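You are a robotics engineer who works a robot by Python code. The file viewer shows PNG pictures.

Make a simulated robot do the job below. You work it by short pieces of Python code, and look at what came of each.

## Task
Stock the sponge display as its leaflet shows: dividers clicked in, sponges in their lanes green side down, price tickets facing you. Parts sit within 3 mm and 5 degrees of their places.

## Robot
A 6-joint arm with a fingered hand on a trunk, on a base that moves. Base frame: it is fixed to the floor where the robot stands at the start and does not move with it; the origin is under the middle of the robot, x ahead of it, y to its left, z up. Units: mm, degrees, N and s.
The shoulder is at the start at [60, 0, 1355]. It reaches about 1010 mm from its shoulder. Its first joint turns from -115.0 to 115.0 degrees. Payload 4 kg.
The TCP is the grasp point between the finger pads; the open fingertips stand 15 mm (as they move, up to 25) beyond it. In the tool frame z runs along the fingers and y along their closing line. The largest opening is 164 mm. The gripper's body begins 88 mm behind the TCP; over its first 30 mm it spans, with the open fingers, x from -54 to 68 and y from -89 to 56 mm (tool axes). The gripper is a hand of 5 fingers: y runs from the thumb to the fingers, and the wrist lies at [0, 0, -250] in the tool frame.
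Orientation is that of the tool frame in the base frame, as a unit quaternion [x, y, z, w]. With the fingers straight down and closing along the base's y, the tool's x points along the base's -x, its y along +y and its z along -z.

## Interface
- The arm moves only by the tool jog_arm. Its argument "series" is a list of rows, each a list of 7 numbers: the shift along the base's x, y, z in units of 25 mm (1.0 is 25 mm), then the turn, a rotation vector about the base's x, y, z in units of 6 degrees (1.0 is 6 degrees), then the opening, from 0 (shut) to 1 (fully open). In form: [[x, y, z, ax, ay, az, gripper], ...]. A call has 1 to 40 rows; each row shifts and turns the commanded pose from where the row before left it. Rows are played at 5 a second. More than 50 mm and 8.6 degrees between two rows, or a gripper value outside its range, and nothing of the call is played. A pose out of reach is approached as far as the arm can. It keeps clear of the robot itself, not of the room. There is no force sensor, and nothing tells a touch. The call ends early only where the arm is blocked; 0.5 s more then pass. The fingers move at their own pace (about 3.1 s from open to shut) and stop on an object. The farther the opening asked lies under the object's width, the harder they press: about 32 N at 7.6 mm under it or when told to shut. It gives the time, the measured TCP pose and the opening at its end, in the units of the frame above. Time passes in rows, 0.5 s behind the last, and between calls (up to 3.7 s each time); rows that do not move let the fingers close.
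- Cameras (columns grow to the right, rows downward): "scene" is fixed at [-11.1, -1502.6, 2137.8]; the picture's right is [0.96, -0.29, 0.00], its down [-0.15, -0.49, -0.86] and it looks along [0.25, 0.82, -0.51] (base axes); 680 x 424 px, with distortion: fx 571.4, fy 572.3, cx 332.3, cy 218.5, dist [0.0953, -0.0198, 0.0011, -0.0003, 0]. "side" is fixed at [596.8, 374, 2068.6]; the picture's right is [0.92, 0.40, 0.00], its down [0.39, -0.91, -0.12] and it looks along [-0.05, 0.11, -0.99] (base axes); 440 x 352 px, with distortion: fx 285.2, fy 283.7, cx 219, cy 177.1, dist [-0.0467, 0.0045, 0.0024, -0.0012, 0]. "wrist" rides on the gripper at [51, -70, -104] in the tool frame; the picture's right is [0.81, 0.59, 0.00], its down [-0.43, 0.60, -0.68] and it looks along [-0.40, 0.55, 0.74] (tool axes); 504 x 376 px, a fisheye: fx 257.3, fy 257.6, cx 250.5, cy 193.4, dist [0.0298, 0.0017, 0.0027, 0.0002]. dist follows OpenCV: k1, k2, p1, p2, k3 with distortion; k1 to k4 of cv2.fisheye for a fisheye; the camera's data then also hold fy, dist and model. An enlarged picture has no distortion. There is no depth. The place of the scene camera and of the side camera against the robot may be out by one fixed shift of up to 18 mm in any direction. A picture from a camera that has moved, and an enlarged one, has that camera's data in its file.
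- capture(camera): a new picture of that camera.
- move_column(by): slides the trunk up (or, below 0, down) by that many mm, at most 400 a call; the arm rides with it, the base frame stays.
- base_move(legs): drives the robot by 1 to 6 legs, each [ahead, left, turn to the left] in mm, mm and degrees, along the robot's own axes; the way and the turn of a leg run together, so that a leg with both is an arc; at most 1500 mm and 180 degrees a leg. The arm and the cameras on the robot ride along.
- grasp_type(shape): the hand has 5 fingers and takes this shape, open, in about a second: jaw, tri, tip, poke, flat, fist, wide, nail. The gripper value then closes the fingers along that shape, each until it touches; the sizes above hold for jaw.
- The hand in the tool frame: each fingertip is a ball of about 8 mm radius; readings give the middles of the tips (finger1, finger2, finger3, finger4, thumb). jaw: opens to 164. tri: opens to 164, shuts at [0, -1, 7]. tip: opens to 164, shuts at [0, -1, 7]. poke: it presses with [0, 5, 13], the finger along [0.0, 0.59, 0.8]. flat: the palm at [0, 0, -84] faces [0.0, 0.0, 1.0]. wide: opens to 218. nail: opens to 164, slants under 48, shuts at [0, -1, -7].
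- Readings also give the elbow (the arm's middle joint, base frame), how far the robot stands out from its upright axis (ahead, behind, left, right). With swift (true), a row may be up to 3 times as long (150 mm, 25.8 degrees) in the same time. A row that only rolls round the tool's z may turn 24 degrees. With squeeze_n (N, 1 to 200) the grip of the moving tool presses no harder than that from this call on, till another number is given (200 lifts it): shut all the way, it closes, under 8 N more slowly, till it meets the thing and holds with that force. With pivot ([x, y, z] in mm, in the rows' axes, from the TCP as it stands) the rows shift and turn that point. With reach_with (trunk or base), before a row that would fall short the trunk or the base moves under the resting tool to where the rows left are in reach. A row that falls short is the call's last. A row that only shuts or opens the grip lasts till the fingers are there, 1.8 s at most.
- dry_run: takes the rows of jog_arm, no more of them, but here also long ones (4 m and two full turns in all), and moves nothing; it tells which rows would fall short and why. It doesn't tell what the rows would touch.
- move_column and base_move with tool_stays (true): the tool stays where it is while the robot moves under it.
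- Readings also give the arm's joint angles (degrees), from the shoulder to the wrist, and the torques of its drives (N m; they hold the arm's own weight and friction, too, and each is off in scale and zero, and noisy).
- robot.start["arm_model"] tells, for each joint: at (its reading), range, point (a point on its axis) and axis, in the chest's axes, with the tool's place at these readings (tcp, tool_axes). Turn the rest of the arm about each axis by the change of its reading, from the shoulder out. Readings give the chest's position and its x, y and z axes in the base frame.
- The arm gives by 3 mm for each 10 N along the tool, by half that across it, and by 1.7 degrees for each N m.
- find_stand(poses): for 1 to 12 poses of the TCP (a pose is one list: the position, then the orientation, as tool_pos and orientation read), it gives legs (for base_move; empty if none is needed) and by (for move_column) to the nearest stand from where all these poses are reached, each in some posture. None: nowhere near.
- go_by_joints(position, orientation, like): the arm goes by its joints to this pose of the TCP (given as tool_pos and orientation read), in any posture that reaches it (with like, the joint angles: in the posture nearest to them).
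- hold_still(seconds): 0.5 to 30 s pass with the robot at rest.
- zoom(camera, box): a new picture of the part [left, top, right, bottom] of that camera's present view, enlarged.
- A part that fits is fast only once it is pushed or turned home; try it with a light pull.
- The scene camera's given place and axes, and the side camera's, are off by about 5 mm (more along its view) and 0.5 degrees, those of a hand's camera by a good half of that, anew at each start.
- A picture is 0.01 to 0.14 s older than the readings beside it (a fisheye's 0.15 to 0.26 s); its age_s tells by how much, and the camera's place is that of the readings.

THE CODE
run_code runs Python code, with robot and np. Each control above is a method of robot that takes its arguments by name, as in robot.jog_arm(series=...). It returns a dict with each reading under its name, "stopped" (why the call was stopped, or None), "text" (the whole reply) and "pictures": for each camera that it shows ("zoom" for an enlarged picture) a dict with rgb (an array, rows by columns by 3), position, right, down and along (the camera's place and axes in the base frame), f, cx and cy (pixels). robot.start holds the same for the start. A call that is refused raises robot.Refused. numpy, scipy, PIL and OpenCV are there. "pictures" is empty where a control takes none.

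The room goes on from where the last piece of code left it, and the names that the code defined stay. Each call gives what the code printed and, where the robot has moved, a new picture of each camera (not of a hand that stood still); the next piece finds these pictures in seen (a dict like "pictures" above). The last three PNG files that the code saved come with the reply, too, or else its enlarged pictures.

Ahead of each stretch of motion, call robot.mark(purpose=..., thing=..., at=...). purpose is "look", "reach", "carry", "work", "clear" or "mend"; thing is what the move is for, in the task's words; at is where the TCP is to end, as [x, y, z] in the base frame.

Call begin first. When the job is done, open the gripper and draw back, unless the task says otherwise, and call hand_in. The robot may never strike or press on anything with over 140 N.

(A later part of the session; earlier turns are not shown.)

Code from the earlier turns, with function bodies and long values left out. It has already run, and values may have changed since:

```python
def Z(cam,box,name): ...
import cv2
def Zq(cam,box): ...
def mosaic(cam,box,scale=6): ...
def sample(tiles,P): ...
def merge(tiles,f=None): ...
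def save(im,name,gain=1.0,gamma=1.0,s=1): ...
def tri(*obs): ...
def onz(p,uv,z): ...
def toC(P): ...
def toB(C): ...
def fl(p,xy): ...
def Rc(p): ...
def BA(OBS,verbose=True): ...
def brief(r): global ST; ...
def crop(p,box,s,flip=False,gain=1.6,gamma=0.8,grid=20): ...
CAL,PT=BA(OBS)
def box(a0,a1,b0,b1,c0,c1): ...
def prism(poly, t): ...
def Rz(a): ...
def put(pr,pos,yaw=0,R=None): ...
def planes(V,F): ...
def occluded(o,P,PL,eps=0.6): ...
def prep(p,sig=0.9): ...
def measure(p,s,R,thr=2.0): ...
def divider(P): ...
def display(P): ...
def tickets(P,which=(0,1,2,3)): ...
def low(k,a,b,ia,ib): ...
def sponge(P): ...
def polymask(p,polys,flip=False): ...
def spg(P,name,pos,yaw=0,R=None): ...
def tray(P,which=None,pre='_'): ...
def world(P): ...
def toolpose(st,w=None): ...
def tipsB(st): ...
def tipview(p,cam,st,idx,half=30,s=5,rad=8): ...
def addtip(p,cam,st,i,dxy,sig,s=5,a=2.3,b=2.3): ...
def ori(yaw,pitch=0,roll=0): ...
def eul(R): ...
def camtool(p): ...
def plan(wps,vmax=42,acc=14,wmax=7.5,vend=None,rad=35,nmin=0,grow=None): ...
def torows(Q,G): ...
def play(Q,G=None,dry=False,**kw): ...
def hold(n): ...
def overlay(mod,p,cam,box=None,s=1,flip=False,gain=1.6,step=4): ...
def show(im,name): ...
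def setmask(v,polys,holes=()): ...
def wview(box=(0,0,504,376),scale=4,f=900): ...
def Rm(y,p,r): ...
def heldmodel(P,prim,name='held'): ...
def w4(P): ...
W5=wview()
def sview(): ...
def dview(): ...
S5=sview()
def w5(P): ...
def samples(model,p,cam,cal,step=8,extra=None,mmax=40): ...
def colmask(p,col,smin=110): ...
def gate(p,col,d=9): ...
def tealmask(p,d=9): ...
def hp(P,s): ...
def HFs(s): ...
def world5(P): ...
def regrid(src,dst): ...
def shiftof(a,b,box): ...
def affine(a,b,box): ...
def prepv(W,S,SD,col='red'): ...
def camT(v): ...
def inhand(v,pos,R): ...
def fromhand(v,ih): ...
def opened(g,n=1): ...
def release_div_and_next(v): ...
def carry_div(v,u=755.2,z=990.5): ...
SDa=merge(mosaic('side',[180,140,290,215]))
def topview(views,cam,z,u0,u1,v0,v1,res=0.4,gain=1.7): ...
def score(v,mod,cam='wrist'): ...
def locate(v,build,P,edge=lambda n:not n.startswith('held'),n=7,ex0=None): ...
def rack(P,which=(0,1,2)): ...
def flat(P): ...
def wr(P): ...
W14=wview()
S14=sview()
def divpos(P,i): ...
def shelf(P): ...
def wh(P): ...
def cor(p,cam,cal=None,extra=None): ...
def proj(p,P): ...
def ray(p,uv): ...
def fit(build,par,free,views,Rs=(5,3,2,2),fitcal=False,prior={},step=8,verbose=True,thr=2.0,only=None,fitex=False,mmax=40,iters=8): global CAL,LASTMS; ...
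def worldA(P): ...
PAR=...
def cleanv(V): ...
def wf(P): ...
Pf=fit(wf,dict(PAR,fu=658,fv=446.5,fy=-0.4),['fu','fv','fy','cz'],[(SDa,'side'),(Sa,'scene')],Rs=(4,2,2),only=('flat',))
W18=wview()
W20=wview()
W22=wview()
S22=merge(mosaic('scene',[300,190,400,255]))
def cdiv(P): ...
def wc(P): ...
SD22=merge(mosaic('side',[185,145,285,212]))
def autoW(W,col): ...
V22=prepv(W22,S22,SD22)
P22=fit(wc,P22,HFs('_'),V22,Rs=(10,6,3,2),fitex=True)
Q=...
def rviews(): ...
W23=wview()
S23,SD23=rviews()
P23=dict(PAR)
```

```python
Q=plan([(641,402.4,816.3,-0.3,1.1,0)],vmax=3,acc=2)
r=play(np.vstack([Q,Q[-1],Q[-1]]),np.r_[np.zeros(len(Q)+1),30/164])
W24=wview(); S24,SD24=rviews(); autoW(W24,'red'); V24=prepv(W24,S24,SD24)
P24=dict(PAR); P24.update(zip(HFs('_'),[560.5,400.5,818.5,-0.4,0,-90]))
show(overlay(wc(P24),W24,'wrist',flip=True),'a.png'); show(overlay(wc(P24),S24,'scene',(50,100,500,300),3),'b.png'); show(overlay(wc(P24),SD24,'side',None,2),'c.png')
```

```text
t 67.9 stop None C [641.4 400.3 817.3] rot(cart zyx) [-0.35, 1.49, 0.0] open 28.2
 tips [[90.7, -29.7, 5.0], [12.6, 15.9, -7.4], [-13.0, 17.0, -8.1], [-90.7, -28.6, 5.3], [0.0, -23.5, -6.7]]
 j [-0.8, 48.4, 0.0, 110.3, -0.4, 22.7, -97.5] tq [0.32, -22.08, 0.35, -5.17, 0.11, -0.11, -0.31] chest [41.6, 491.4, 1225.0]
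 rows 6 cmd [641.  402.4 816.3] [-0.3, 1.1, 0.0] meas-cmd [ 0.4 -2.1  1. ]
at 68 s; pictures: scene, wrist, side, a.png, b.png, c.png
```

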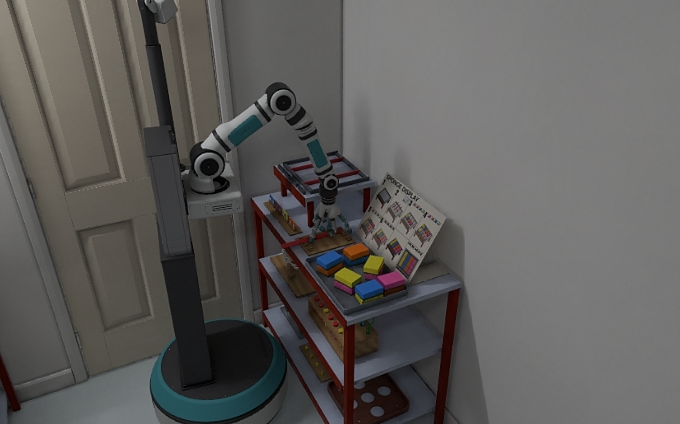

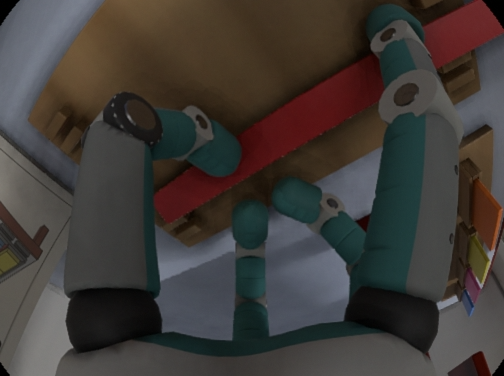

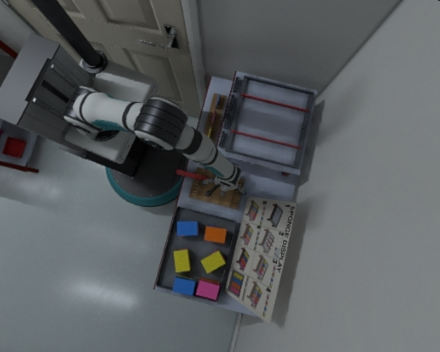

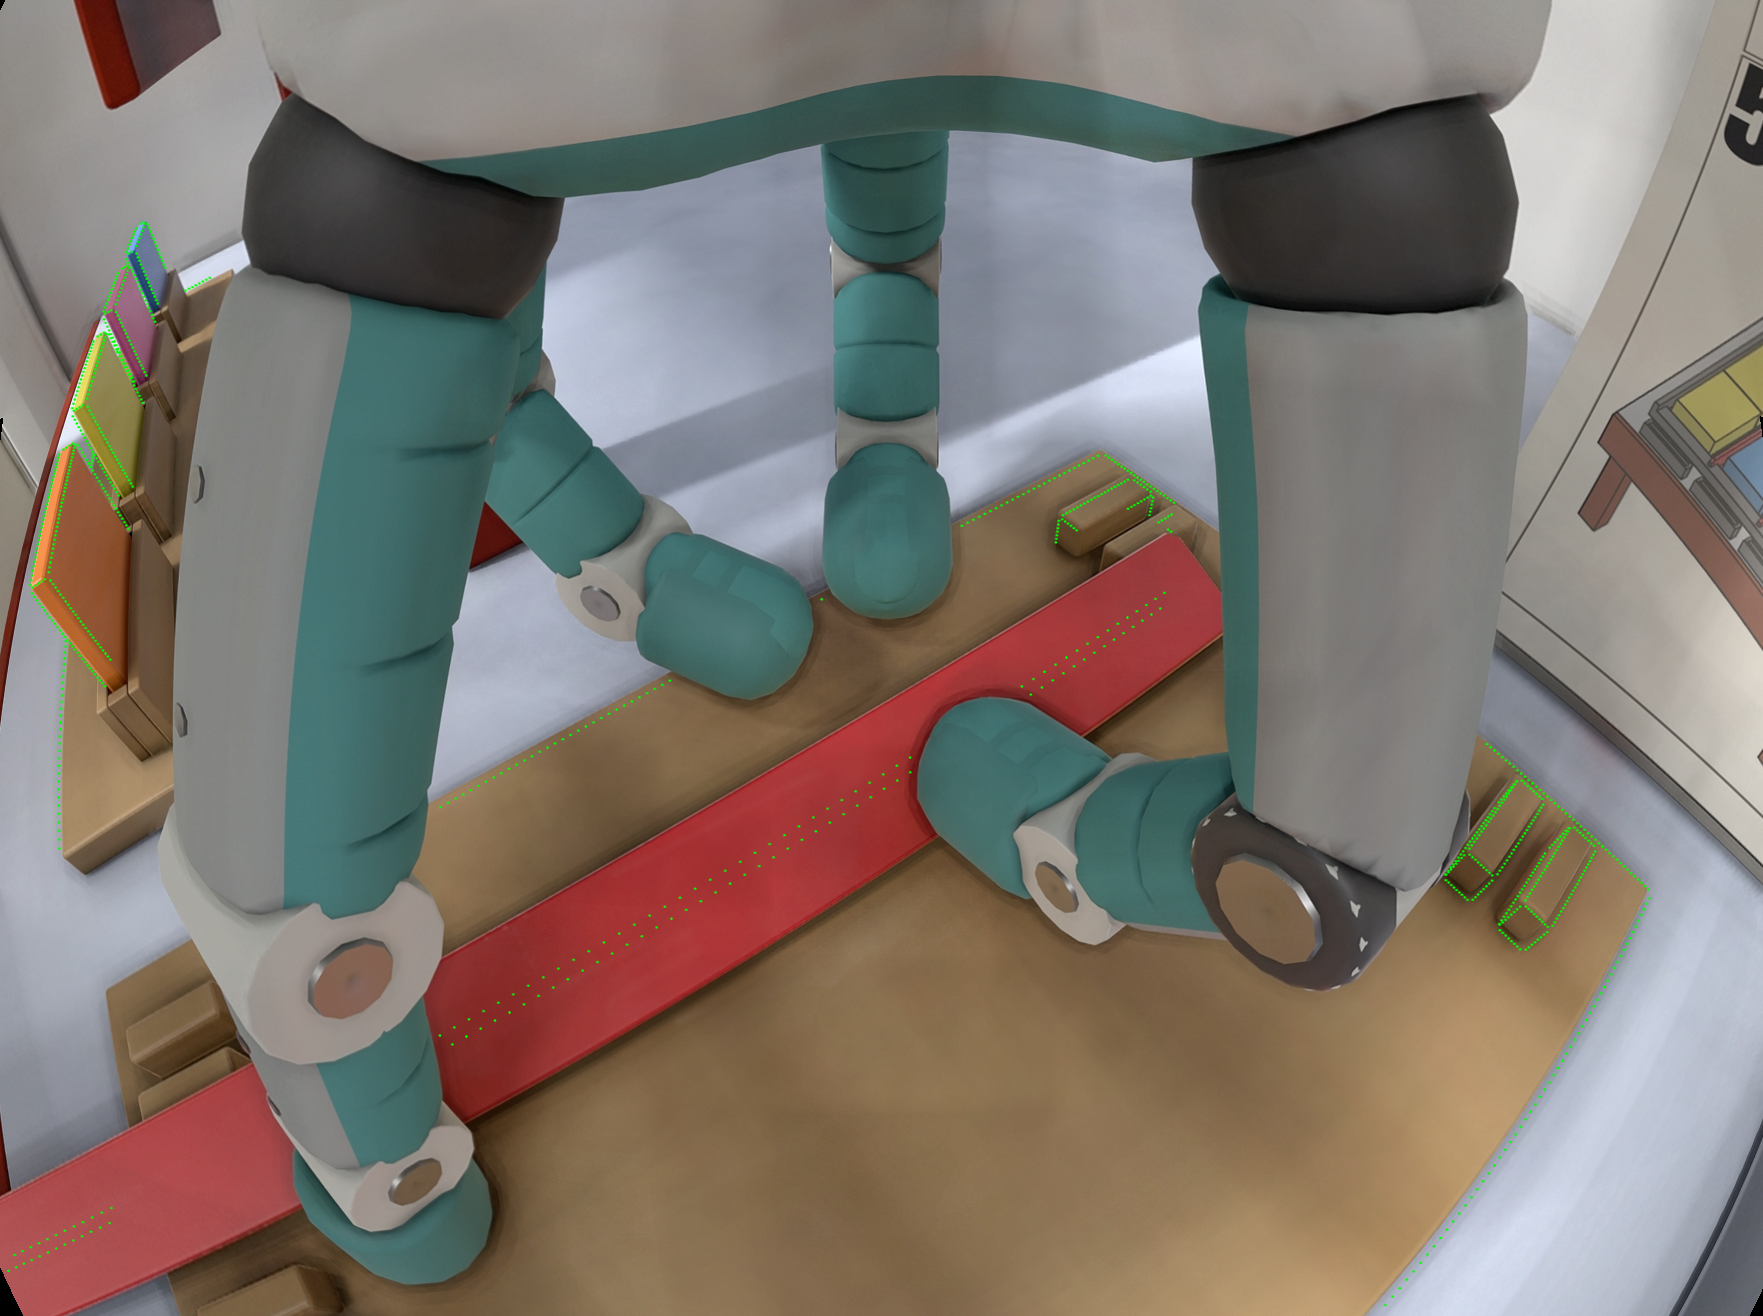

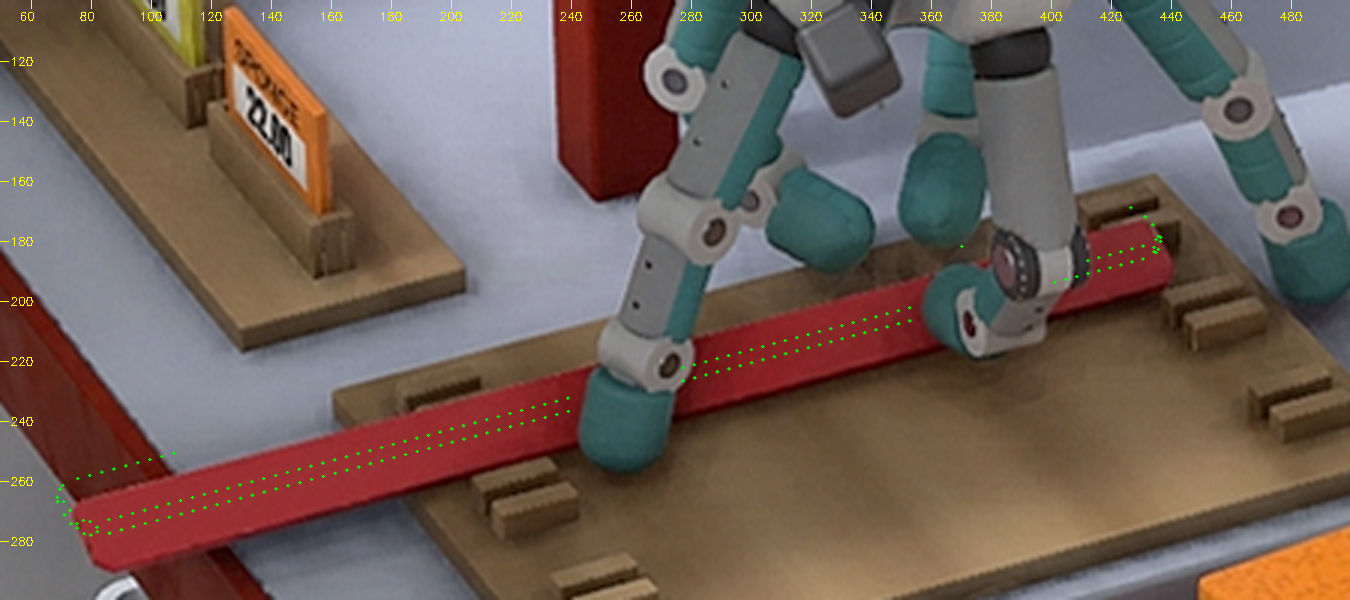

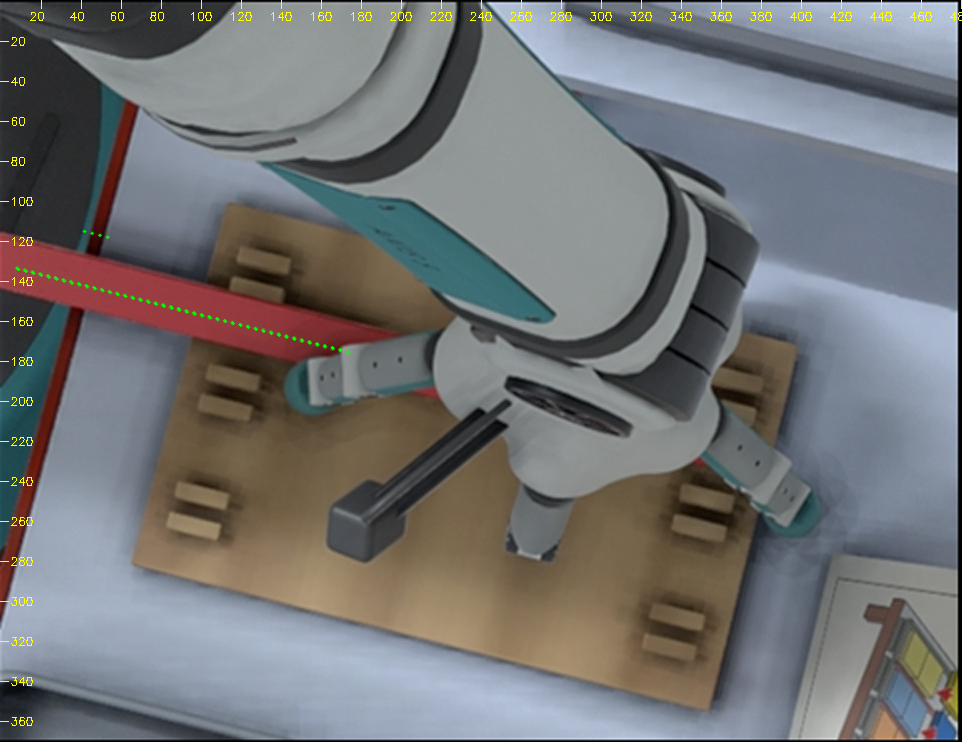

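```python
for p in (S24,SD24): gate(p,'red',5)
P24.update(zip(HFs('_'),[560.5,390.5,814.5,-0.4,0,-64]))
locate(W24,wc,P24)
P24=fit(wc,P24,HFs('_'),V24,Rs=(8,5,3,2),fitex=True)
show(overlay(wc(P24),W24,'wrist',flip=True),'a.png'); show(overlay(wc(P24),S24,'scene',(50,150,500,300),3),'b.png')
print(toC(tipsB(ST)))
V=toC(wc(P24)['held'][0]); print(V)
V=toC(wc(P24)['blk01-1'][0]); print(V); V=toC(wc(P24)['blk0-1-1'][0]); print(V)
```

```text
locate [172, 168, 168, 167, 166, 164, 160] [-0.93, -0.48, -0.57, 0.14, 0.13, 0.09]
cost 124.5 n [504, 214, 114] med px [0.78, 0.26, 0.96]
hu_=558.56(0.47), hv_=391.14(0.13), hz_=816.35(0.16), hy_=-1.40(0.08), hp_=-0.99(0.11), hr_=-65.51(1.01)
ex [array([-0.28, -0.1 , -0.67,  0.23, -0.  ,  0.19])]
[[550.4 371.2 814.7]
 [629.1 416.3 825. ]
 [654.7 417.2 825.1]
 [731.8 371.1 809.6]
 [641.5 376.8 824. ]]
[[422.2 384.9 811.6]
 [694.6 378.2 816.3]
 [698.1 381.3 817.9]
 [698.3 392.6 823. ]
 [694.8 395.9 824.4]
 [422.5 402.5 819.7]
 [418.9 399.4 818.2]
 [418.7 388.2 813. ]
 [422.3 386.4 808.3]
 [694.6 379.7 813. ]
 [698.2 382.9 814.5]
 [698.4 394.1 819.7]
 [694.9 397.4 821.1]
 [422.6 404.1 816.4]
 [419.  400.9 814.8]
 [418.8 389.7 809.7]]
[[690.4 404.8 808.6]
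 [690.4 404.8 816.5]
 [690.4 398.8 808.6]
 [690.4 398.8 816.5]
 [710.1 404.8 808.6]
 [710.1 404.8 816.5]
 [710.  398.8 808.6]
 [710.  398.8 816.5]]
[[510.2 405.6 808.6]
 [510.2 405.6 816.5]
 [510.2 399.6 808.6]
 [510.2 399.6 816.5]
 [529.9 405.5 808.6]
 [529.9 405.5 816.5]
 [529.9 399.5 808.6]
 [529.9 399.5 816.5]]
at 68 s; pictures: a.png, b.png
```

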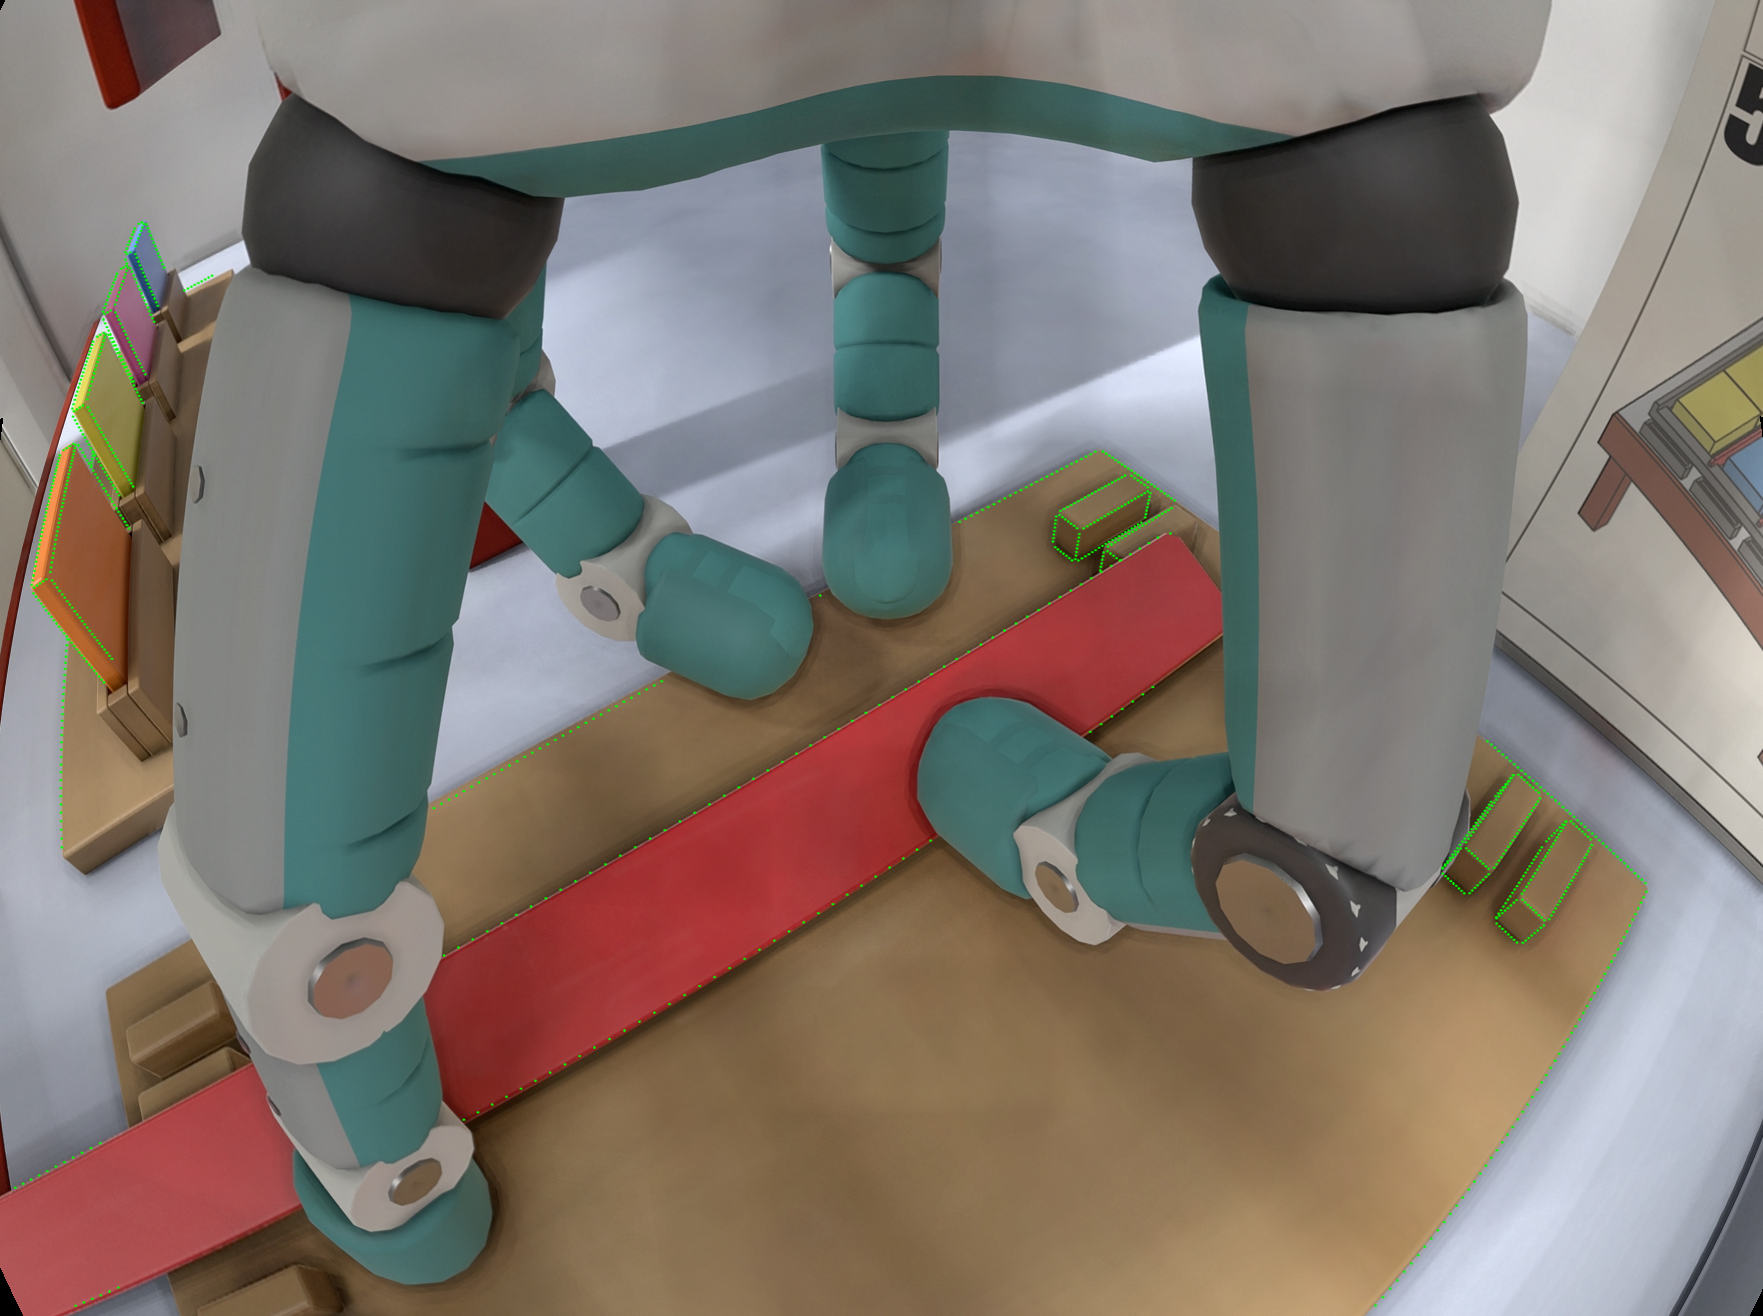

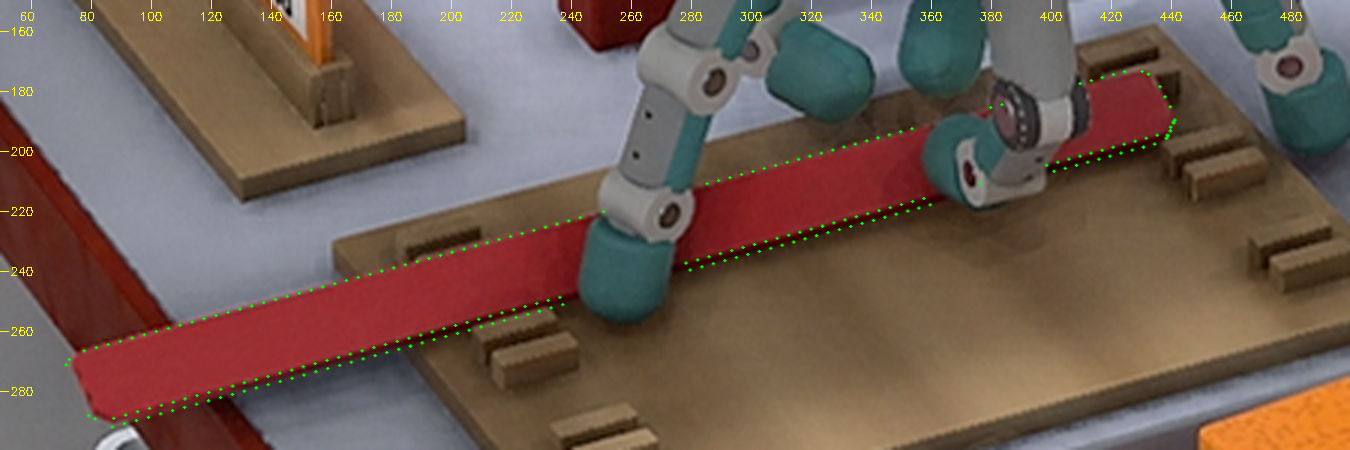

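```python
Pb=dict(P24); Pb.update(zip(HFs('_'),[559.5,392,814.6,-0.3,0,-62]))
Pb=fit(wc,Pb,HFs('_'),V24,Rs=(4,3,2),prior={'hp_':0.02,'hz_':0.3})
SDz=merge(mosaic('side',[172,160,246,205]))
def topov(v,cam,mods,z,u0,u1,v0,v1,res):
    im=topview(v,cam,z,u0,u1,v0,v1,res); q=cor(v,cam,CAL,v.get('ex'))
    for (V,F),col in mods:
        X=toC(q['position']+(V-q['position'])*((z-q['position'][2])/(V[:,2]-q['position'][2]))[:,None])
        for f in F[:2]:
            for a,b in zip(f,f[1:]+f[:1]):
                for t in np.linspace(0,1,30):
                    x=X[a]*(1-t)+X[b]*t; cv2.circle(im,(int((v1-x[1])/res),int((u1-x[0])/res)),1,col,-1)
    return im
show(np.hstack([topview(SDz,'side',814,405,730,340,440,0.25),topov(SDz,'side',[(wc(P24)['held'],(0,255,0))],814,405,730,340,440,0.25),topov(SDz,'side',[(wc(Pb)['held'],(0,255,255))],814,405,730,340,440,0.25)]),'a.png')
show(crop(W24,(900,430,1300,800),3,True),'b.png')
```

```text
cost 150.0 n [557, 225, 133] med px [0.7, 0.73, 0.73]
hu_=560.64(0.37), hv_=391.89(0.09), hz_=815.15(0.15), hy_=-0.75(0.03), hp_=-0.01(0.02), hr_=-68.80(0.99)
at 68 s; pictures: a.png, b.png
```

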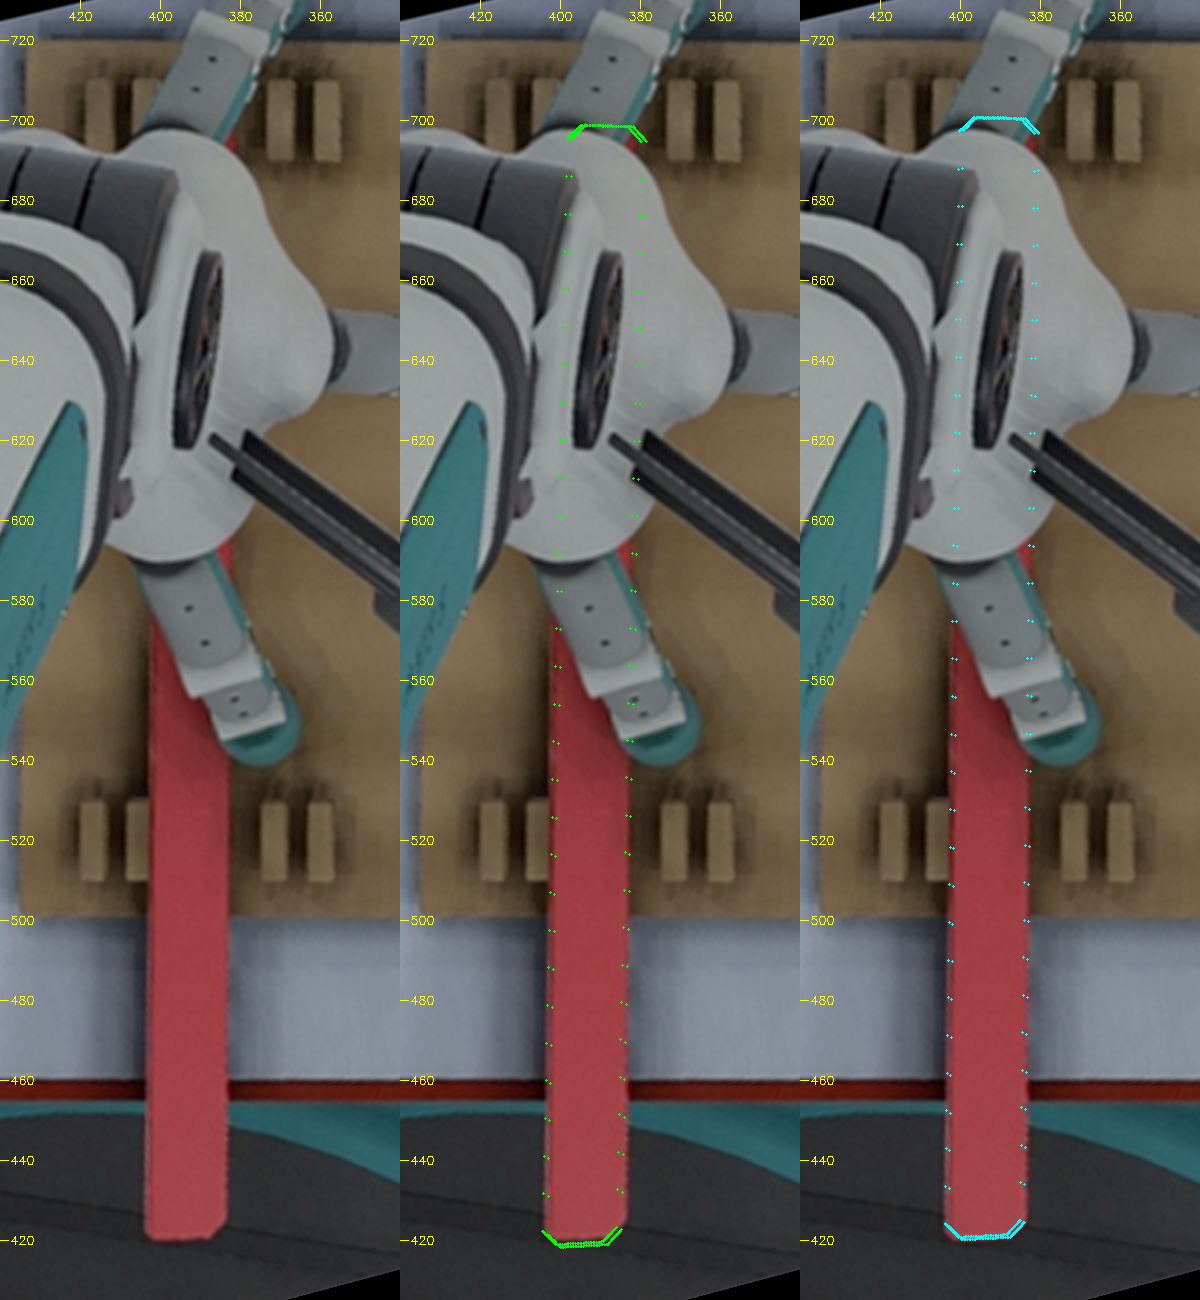

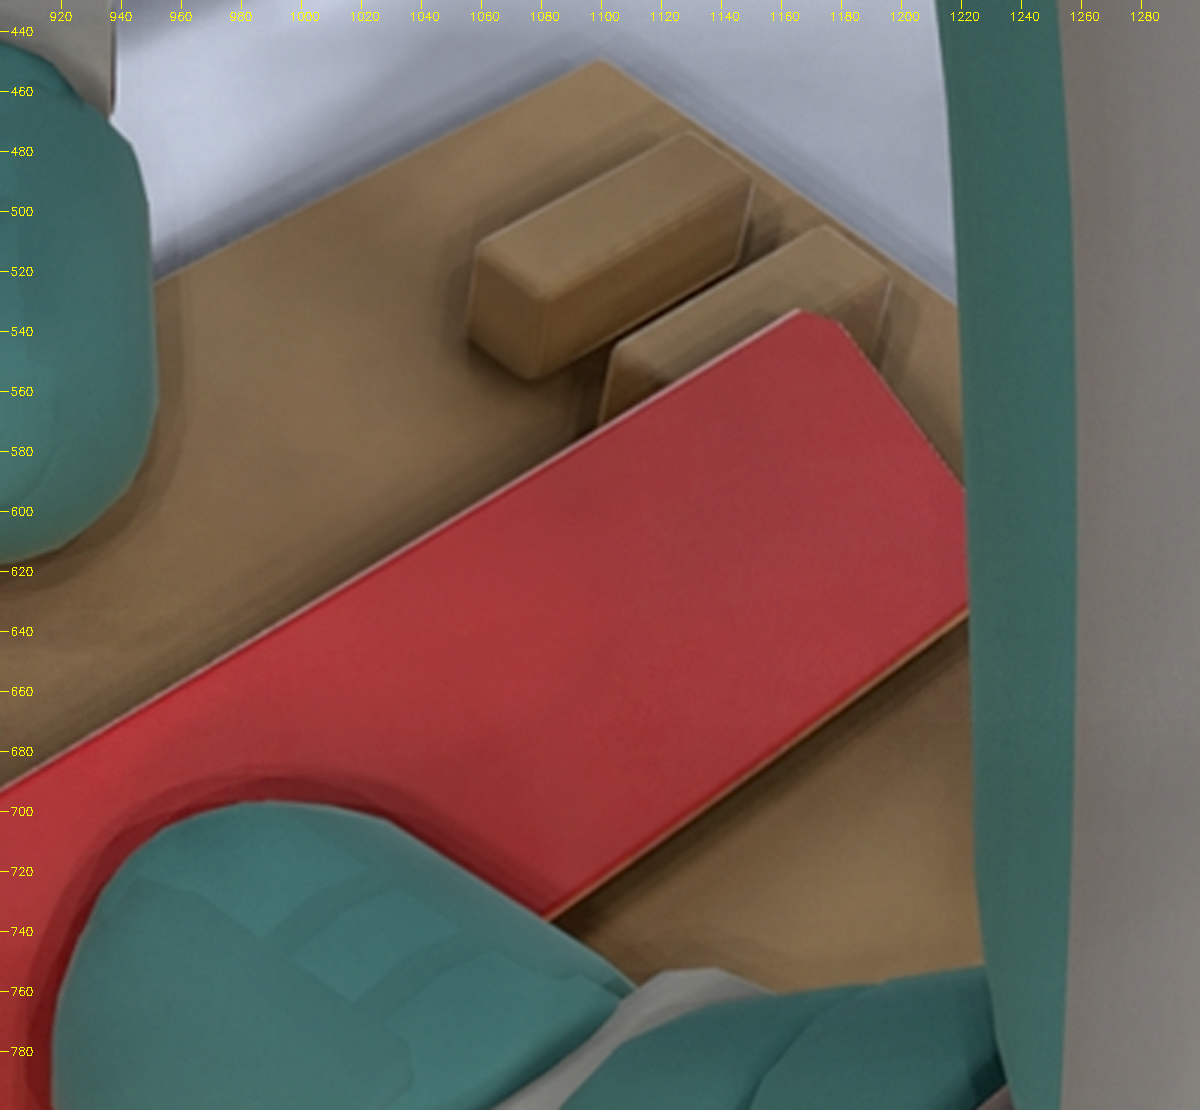

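```python
def faceview(v,cam,pos,R,x0,x1,z0,z1,yoff,res=0.05):
    xx,zz=np.meshgrid(np.arange(x0,x1,res),np.arange(z1,z0,-res)); L=np.stack([xx,0*xx+yoff,zz],-1)
    im=sample([cor(v,cam,CAL,v.get('ex'))],toB(L@R.T+np.array(pos)))
    return np.clip(255*(im*1.6/255).clip(0,1)**.8,0,255).astype(np.uint8)
a=faceview(W5,'wrist',*hp(PAR,'_5'),-146,-126,-4,24,-1.85)
b=faceview(W14,'wrist',*hp(PAR,'_14'),-146,-126,-4,24,-1.85)
c=faceview(W20,'wrist',(Pf['fu'],Pf['fv'],Pf['cz']+2),Rm(Pf['fy'],0,-90),126,146,-14,14,-1.85)
d=faceview(W18,'wrist',(Pf['fu'],Pf['fv'],Pf['cz']+2),Rm(Pf['fy'],0,-90),126,146,-14,14,-1.85)
show(np.hstack([a,b,c,d]),'a.png')
a=faceview(S5,'scene',*hp(PAR,'_5'),-146,-126,-4,24,-1.85); b=faceview(S14,'scene',*hp(PAR,'_14'),126,146,-4,24,-1.85)
c=faceview(SDz,'side',*hp(Pb,'_'),-146,-126,-14,14,-1.85); d=faceview(SDa,'side',(Pf['fu'],Pf['fv'],Pf['cz']+2),Rm(Pf['fy'],0,-90),126,146,-14,14,-1.85)
show(np.hstack([a,b,c,d]),'b.png')
```

```text
at 68 s; pictures: a.png, b.png
```

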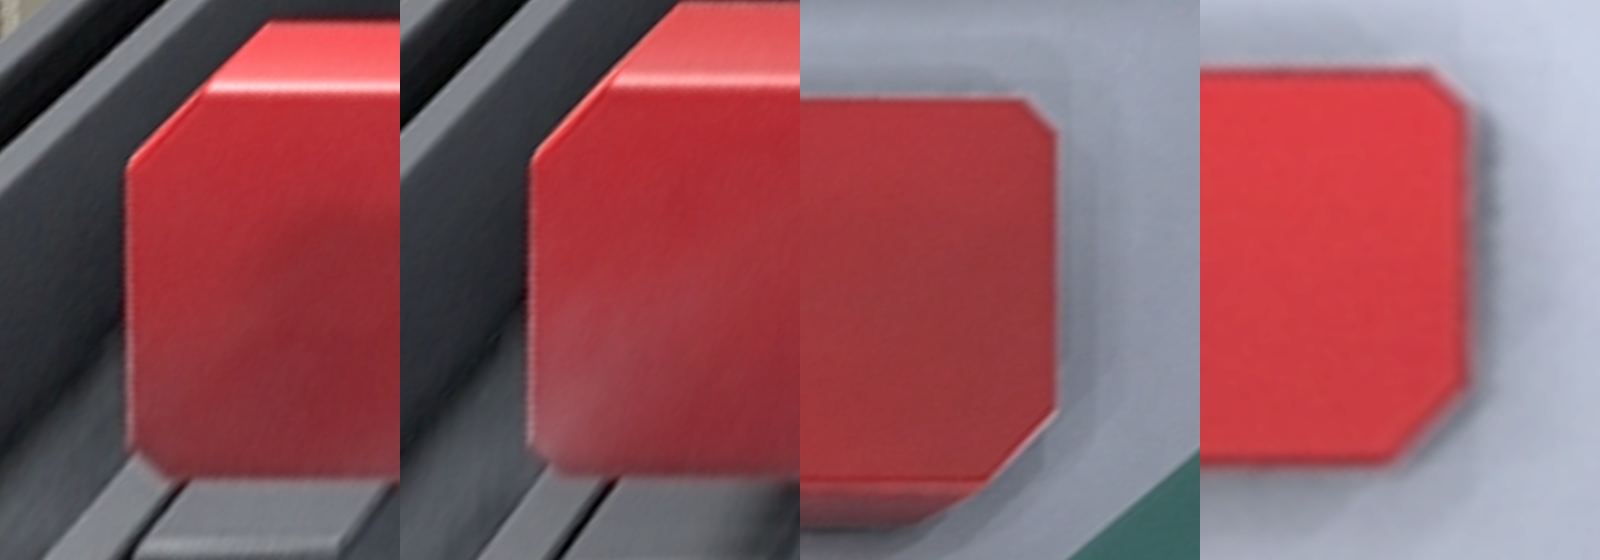

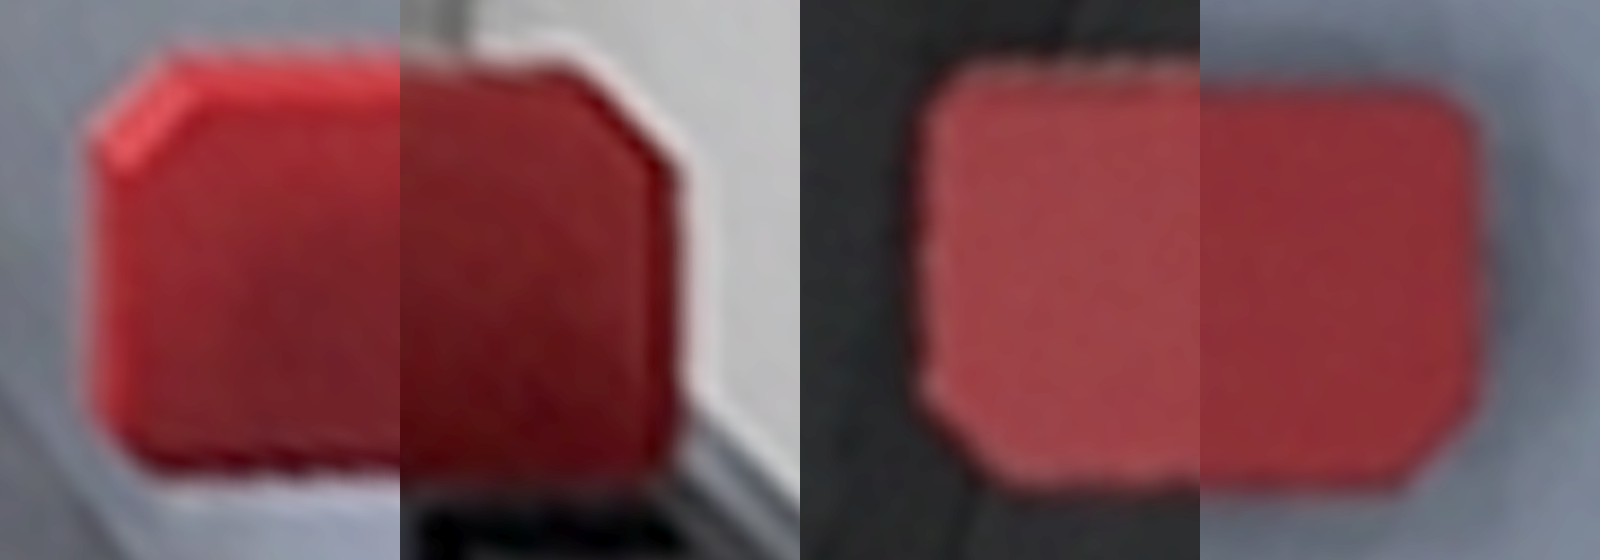

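```python
def divider(P): L,h=P['vL'],P['vh']; c,d=3.9,1.9; return prism([(-L+d,0),(L-d,0),(L,d),(L,h-c),(L-c,h),(-L+c,h),(-L,h-c),(-L,d)],P['vt'])
robot.mark(purpose='mend',thing='dropped divider',at=toB([566,394,809]).tolist())
Q=plan([(641,401.5,839,-0.3,0,0),(566,395,839,-0.6,0,0),(566,395,828,-0.6,0,0)],vmax=20,acc=6,vend=4,rad=[8,6])
r=play(Q,np.r_[30,np.full(len(Q)-1,36)]/164)
W25=wview(); S25,SD25=rviews(); autoW(W25,'red'); V25=prepv(W25,S25,SD25)
P25=dict(Pb,hr_=Pb['hr_']+180)
show(overlay(wc(P25),W25,'wrist',flip=True),'a.png'); show(overlay(wc(P25),S25,'scene',(50,130,500,310),3),'b.png'); show(topview(SD25,'side',812,420,730,340,440,0.3),'c.png')
```

```text
t 70.0 stop None C [564.3 394.  828. ] rot(cart zyx) [-0.58, 0.11, 0.01] open 35.9
 tips [[113.2, -37.2, -11.2], [14.6, 20.9, -7.0], [-15.3, 21.2, -8.7], [-112.4, -36.4, -10.5], [0.4, -26.2, -8.0]]
 j [2.0, 41.6, 0.0, 125.3, 0.3, 13.1, -100.9] tq [0.27, -21.0, 0.27, -4.2, -0.01, -0.17, -0.33] chest [41.4, 491.3, 1225.0]
 rows 9 cmd [566. 395. 828.] [-0.6, 0.0, 0.0] meas-cmd [-1.7 -1.   0. ]
at 70 s; pictures: scene, wrist, side, a.png, b.png, c.png
```

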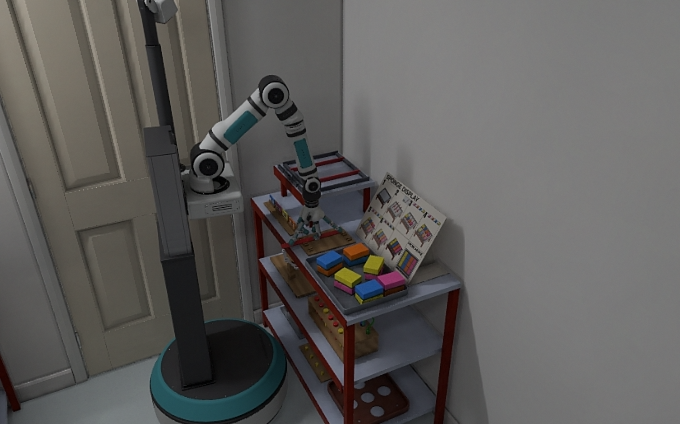

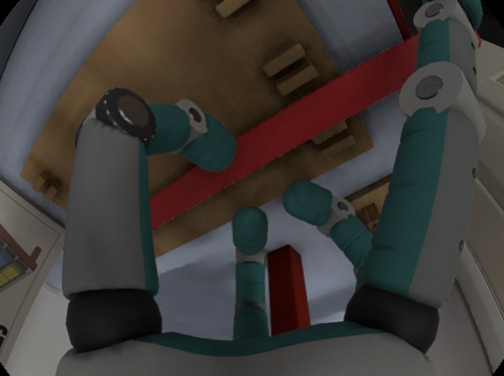

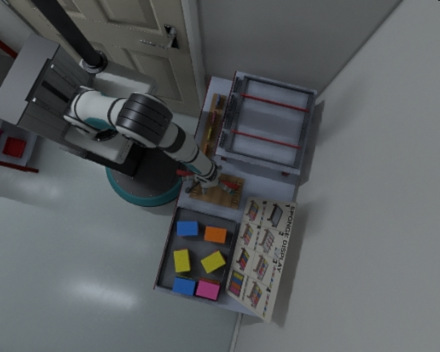

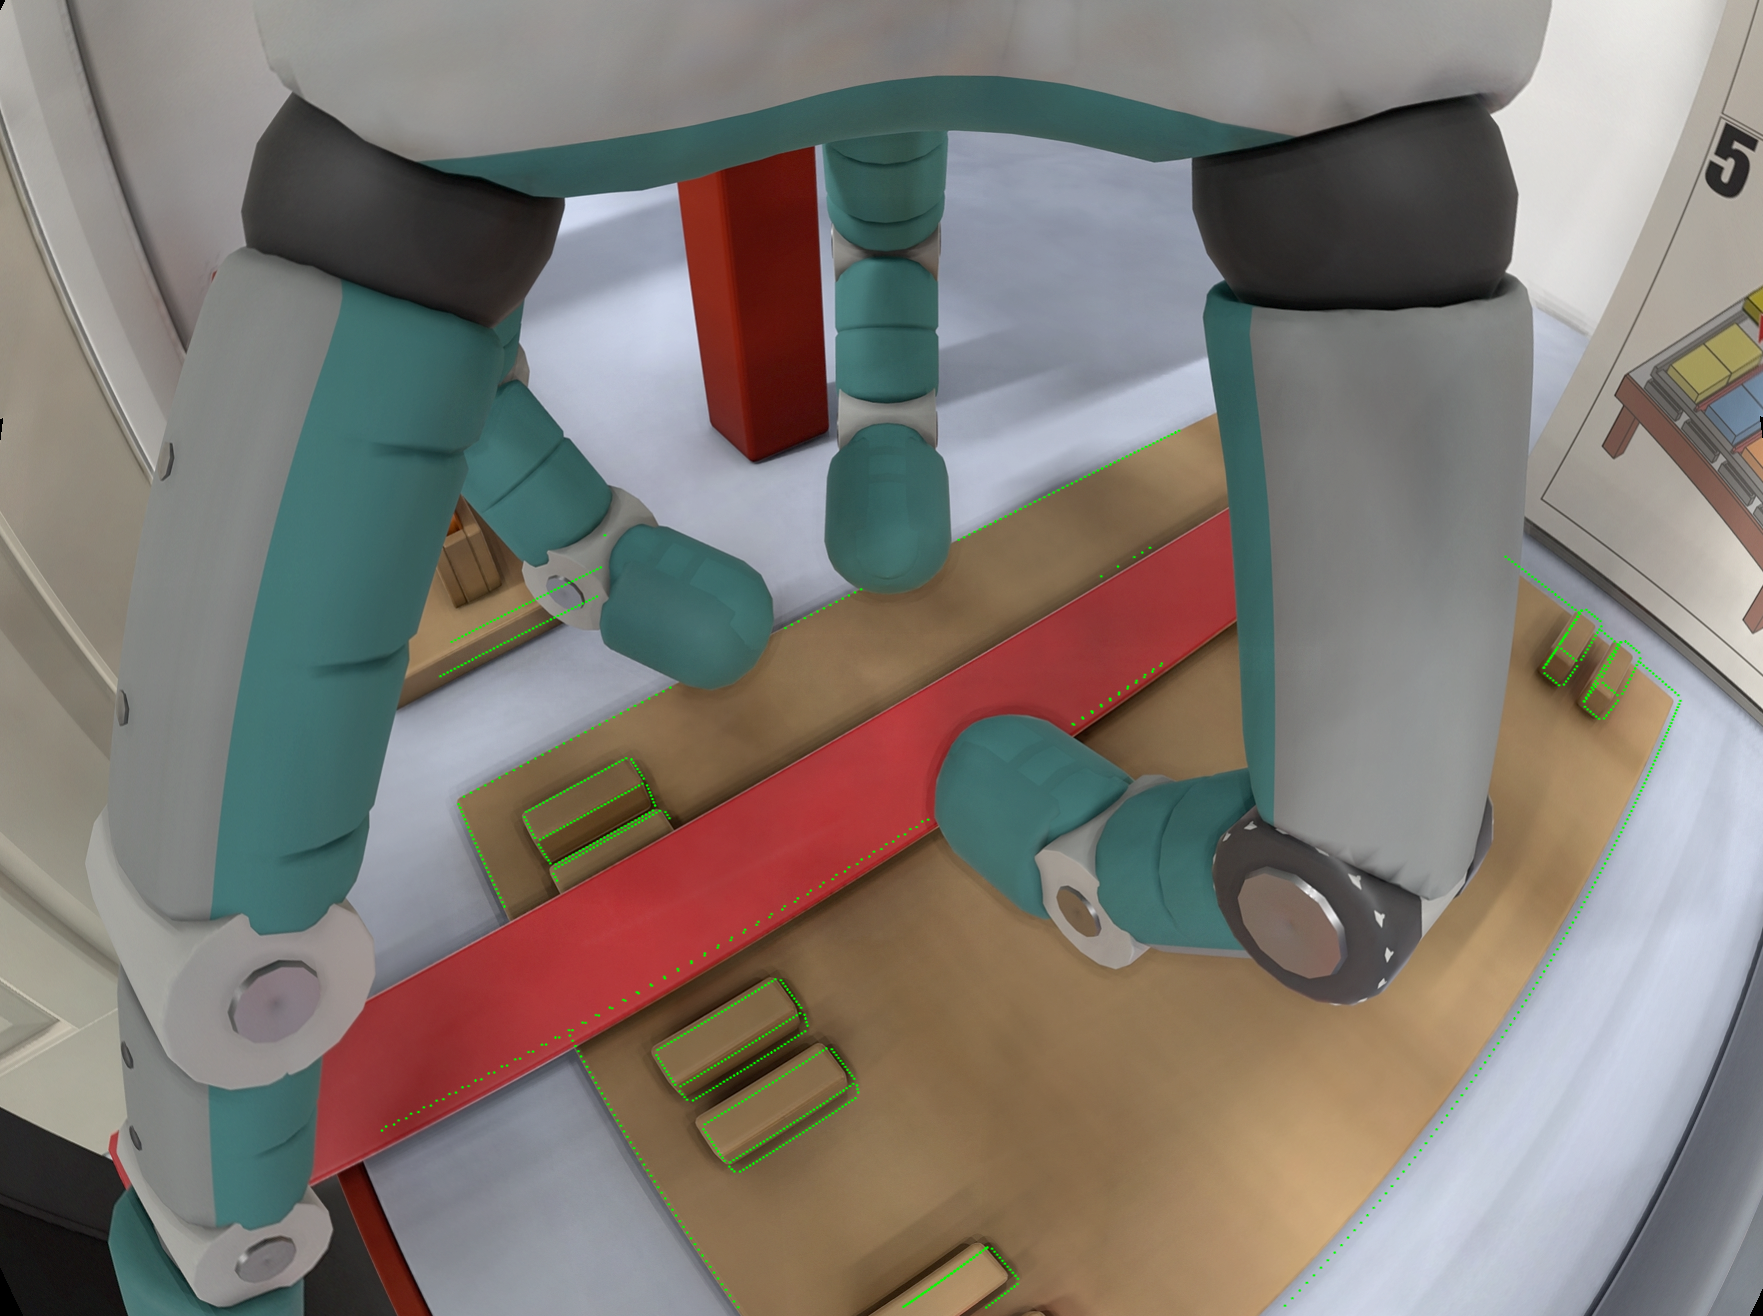

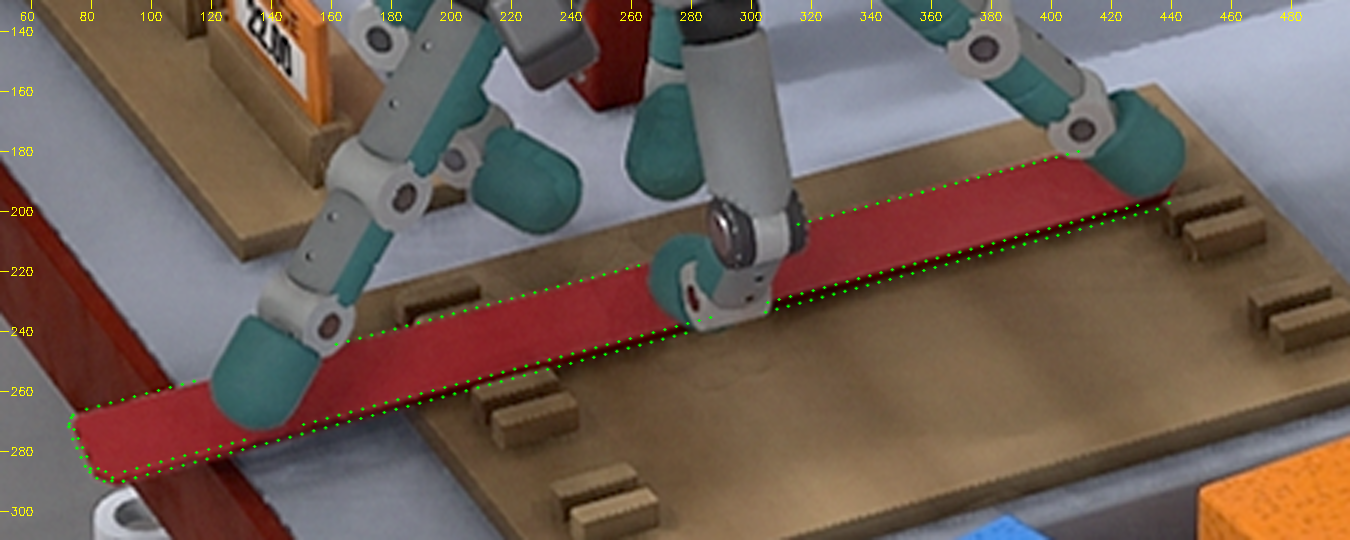

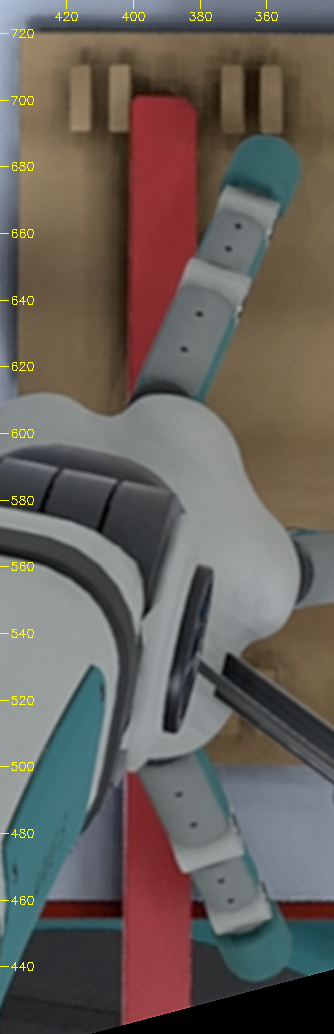

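```python
Q=plan([(566,395.4,820,-0.7,0,16),(566,395.6,812.4,-0.7,0,16)],vmax=6,acc=3,vend=1.5,wmax=5,rad=3)
r=play(np.vstack([Q,Q[-1],Q[-1],Q[-1]]),np.r_[np.full(len(Q)+1,30/164),0,0],squeeze_n=6)
W26=wview(); S26,SD26=rviews(); autoW(W26,'red'); V26=prepv(W26,S26,SD26)
show(overlay(wc(P25),W26,'wrist',flip=True),'a.png'); show(overlay(wc(P25),S26,'scene',(50,130,500,310),3),'b.png')
```

```text
t 73.8 stop None C [566.7 392.6 814. ] rot(cart zyx) [-1.09, -0.91, 15.84] open 7.5
 tips [[105.8, -34.3, -3.8], [6.1, 4.1, -8.3], [-6.1, 4.6, -8.4], [-110.5, -35.8, -7.5], [0.4, -13.9, -8.5]]
 j [11.5, 46.3, 0.0, 120.9, 42.5, 23.0, -150.5] tq [-0.54, -18.02, 0.47, -1.92, -0.03, 0.69, -0.19] chest [41.4, 490.7, 1226.1]
 rows 10 cmd [566.  395.6 812.4] [-0.7, 0.0, 16.0] meas-cmd [ 0.7 -3.   1.6]
at 74 s; pictures: scene, wrist, side, a.png, b.png
```

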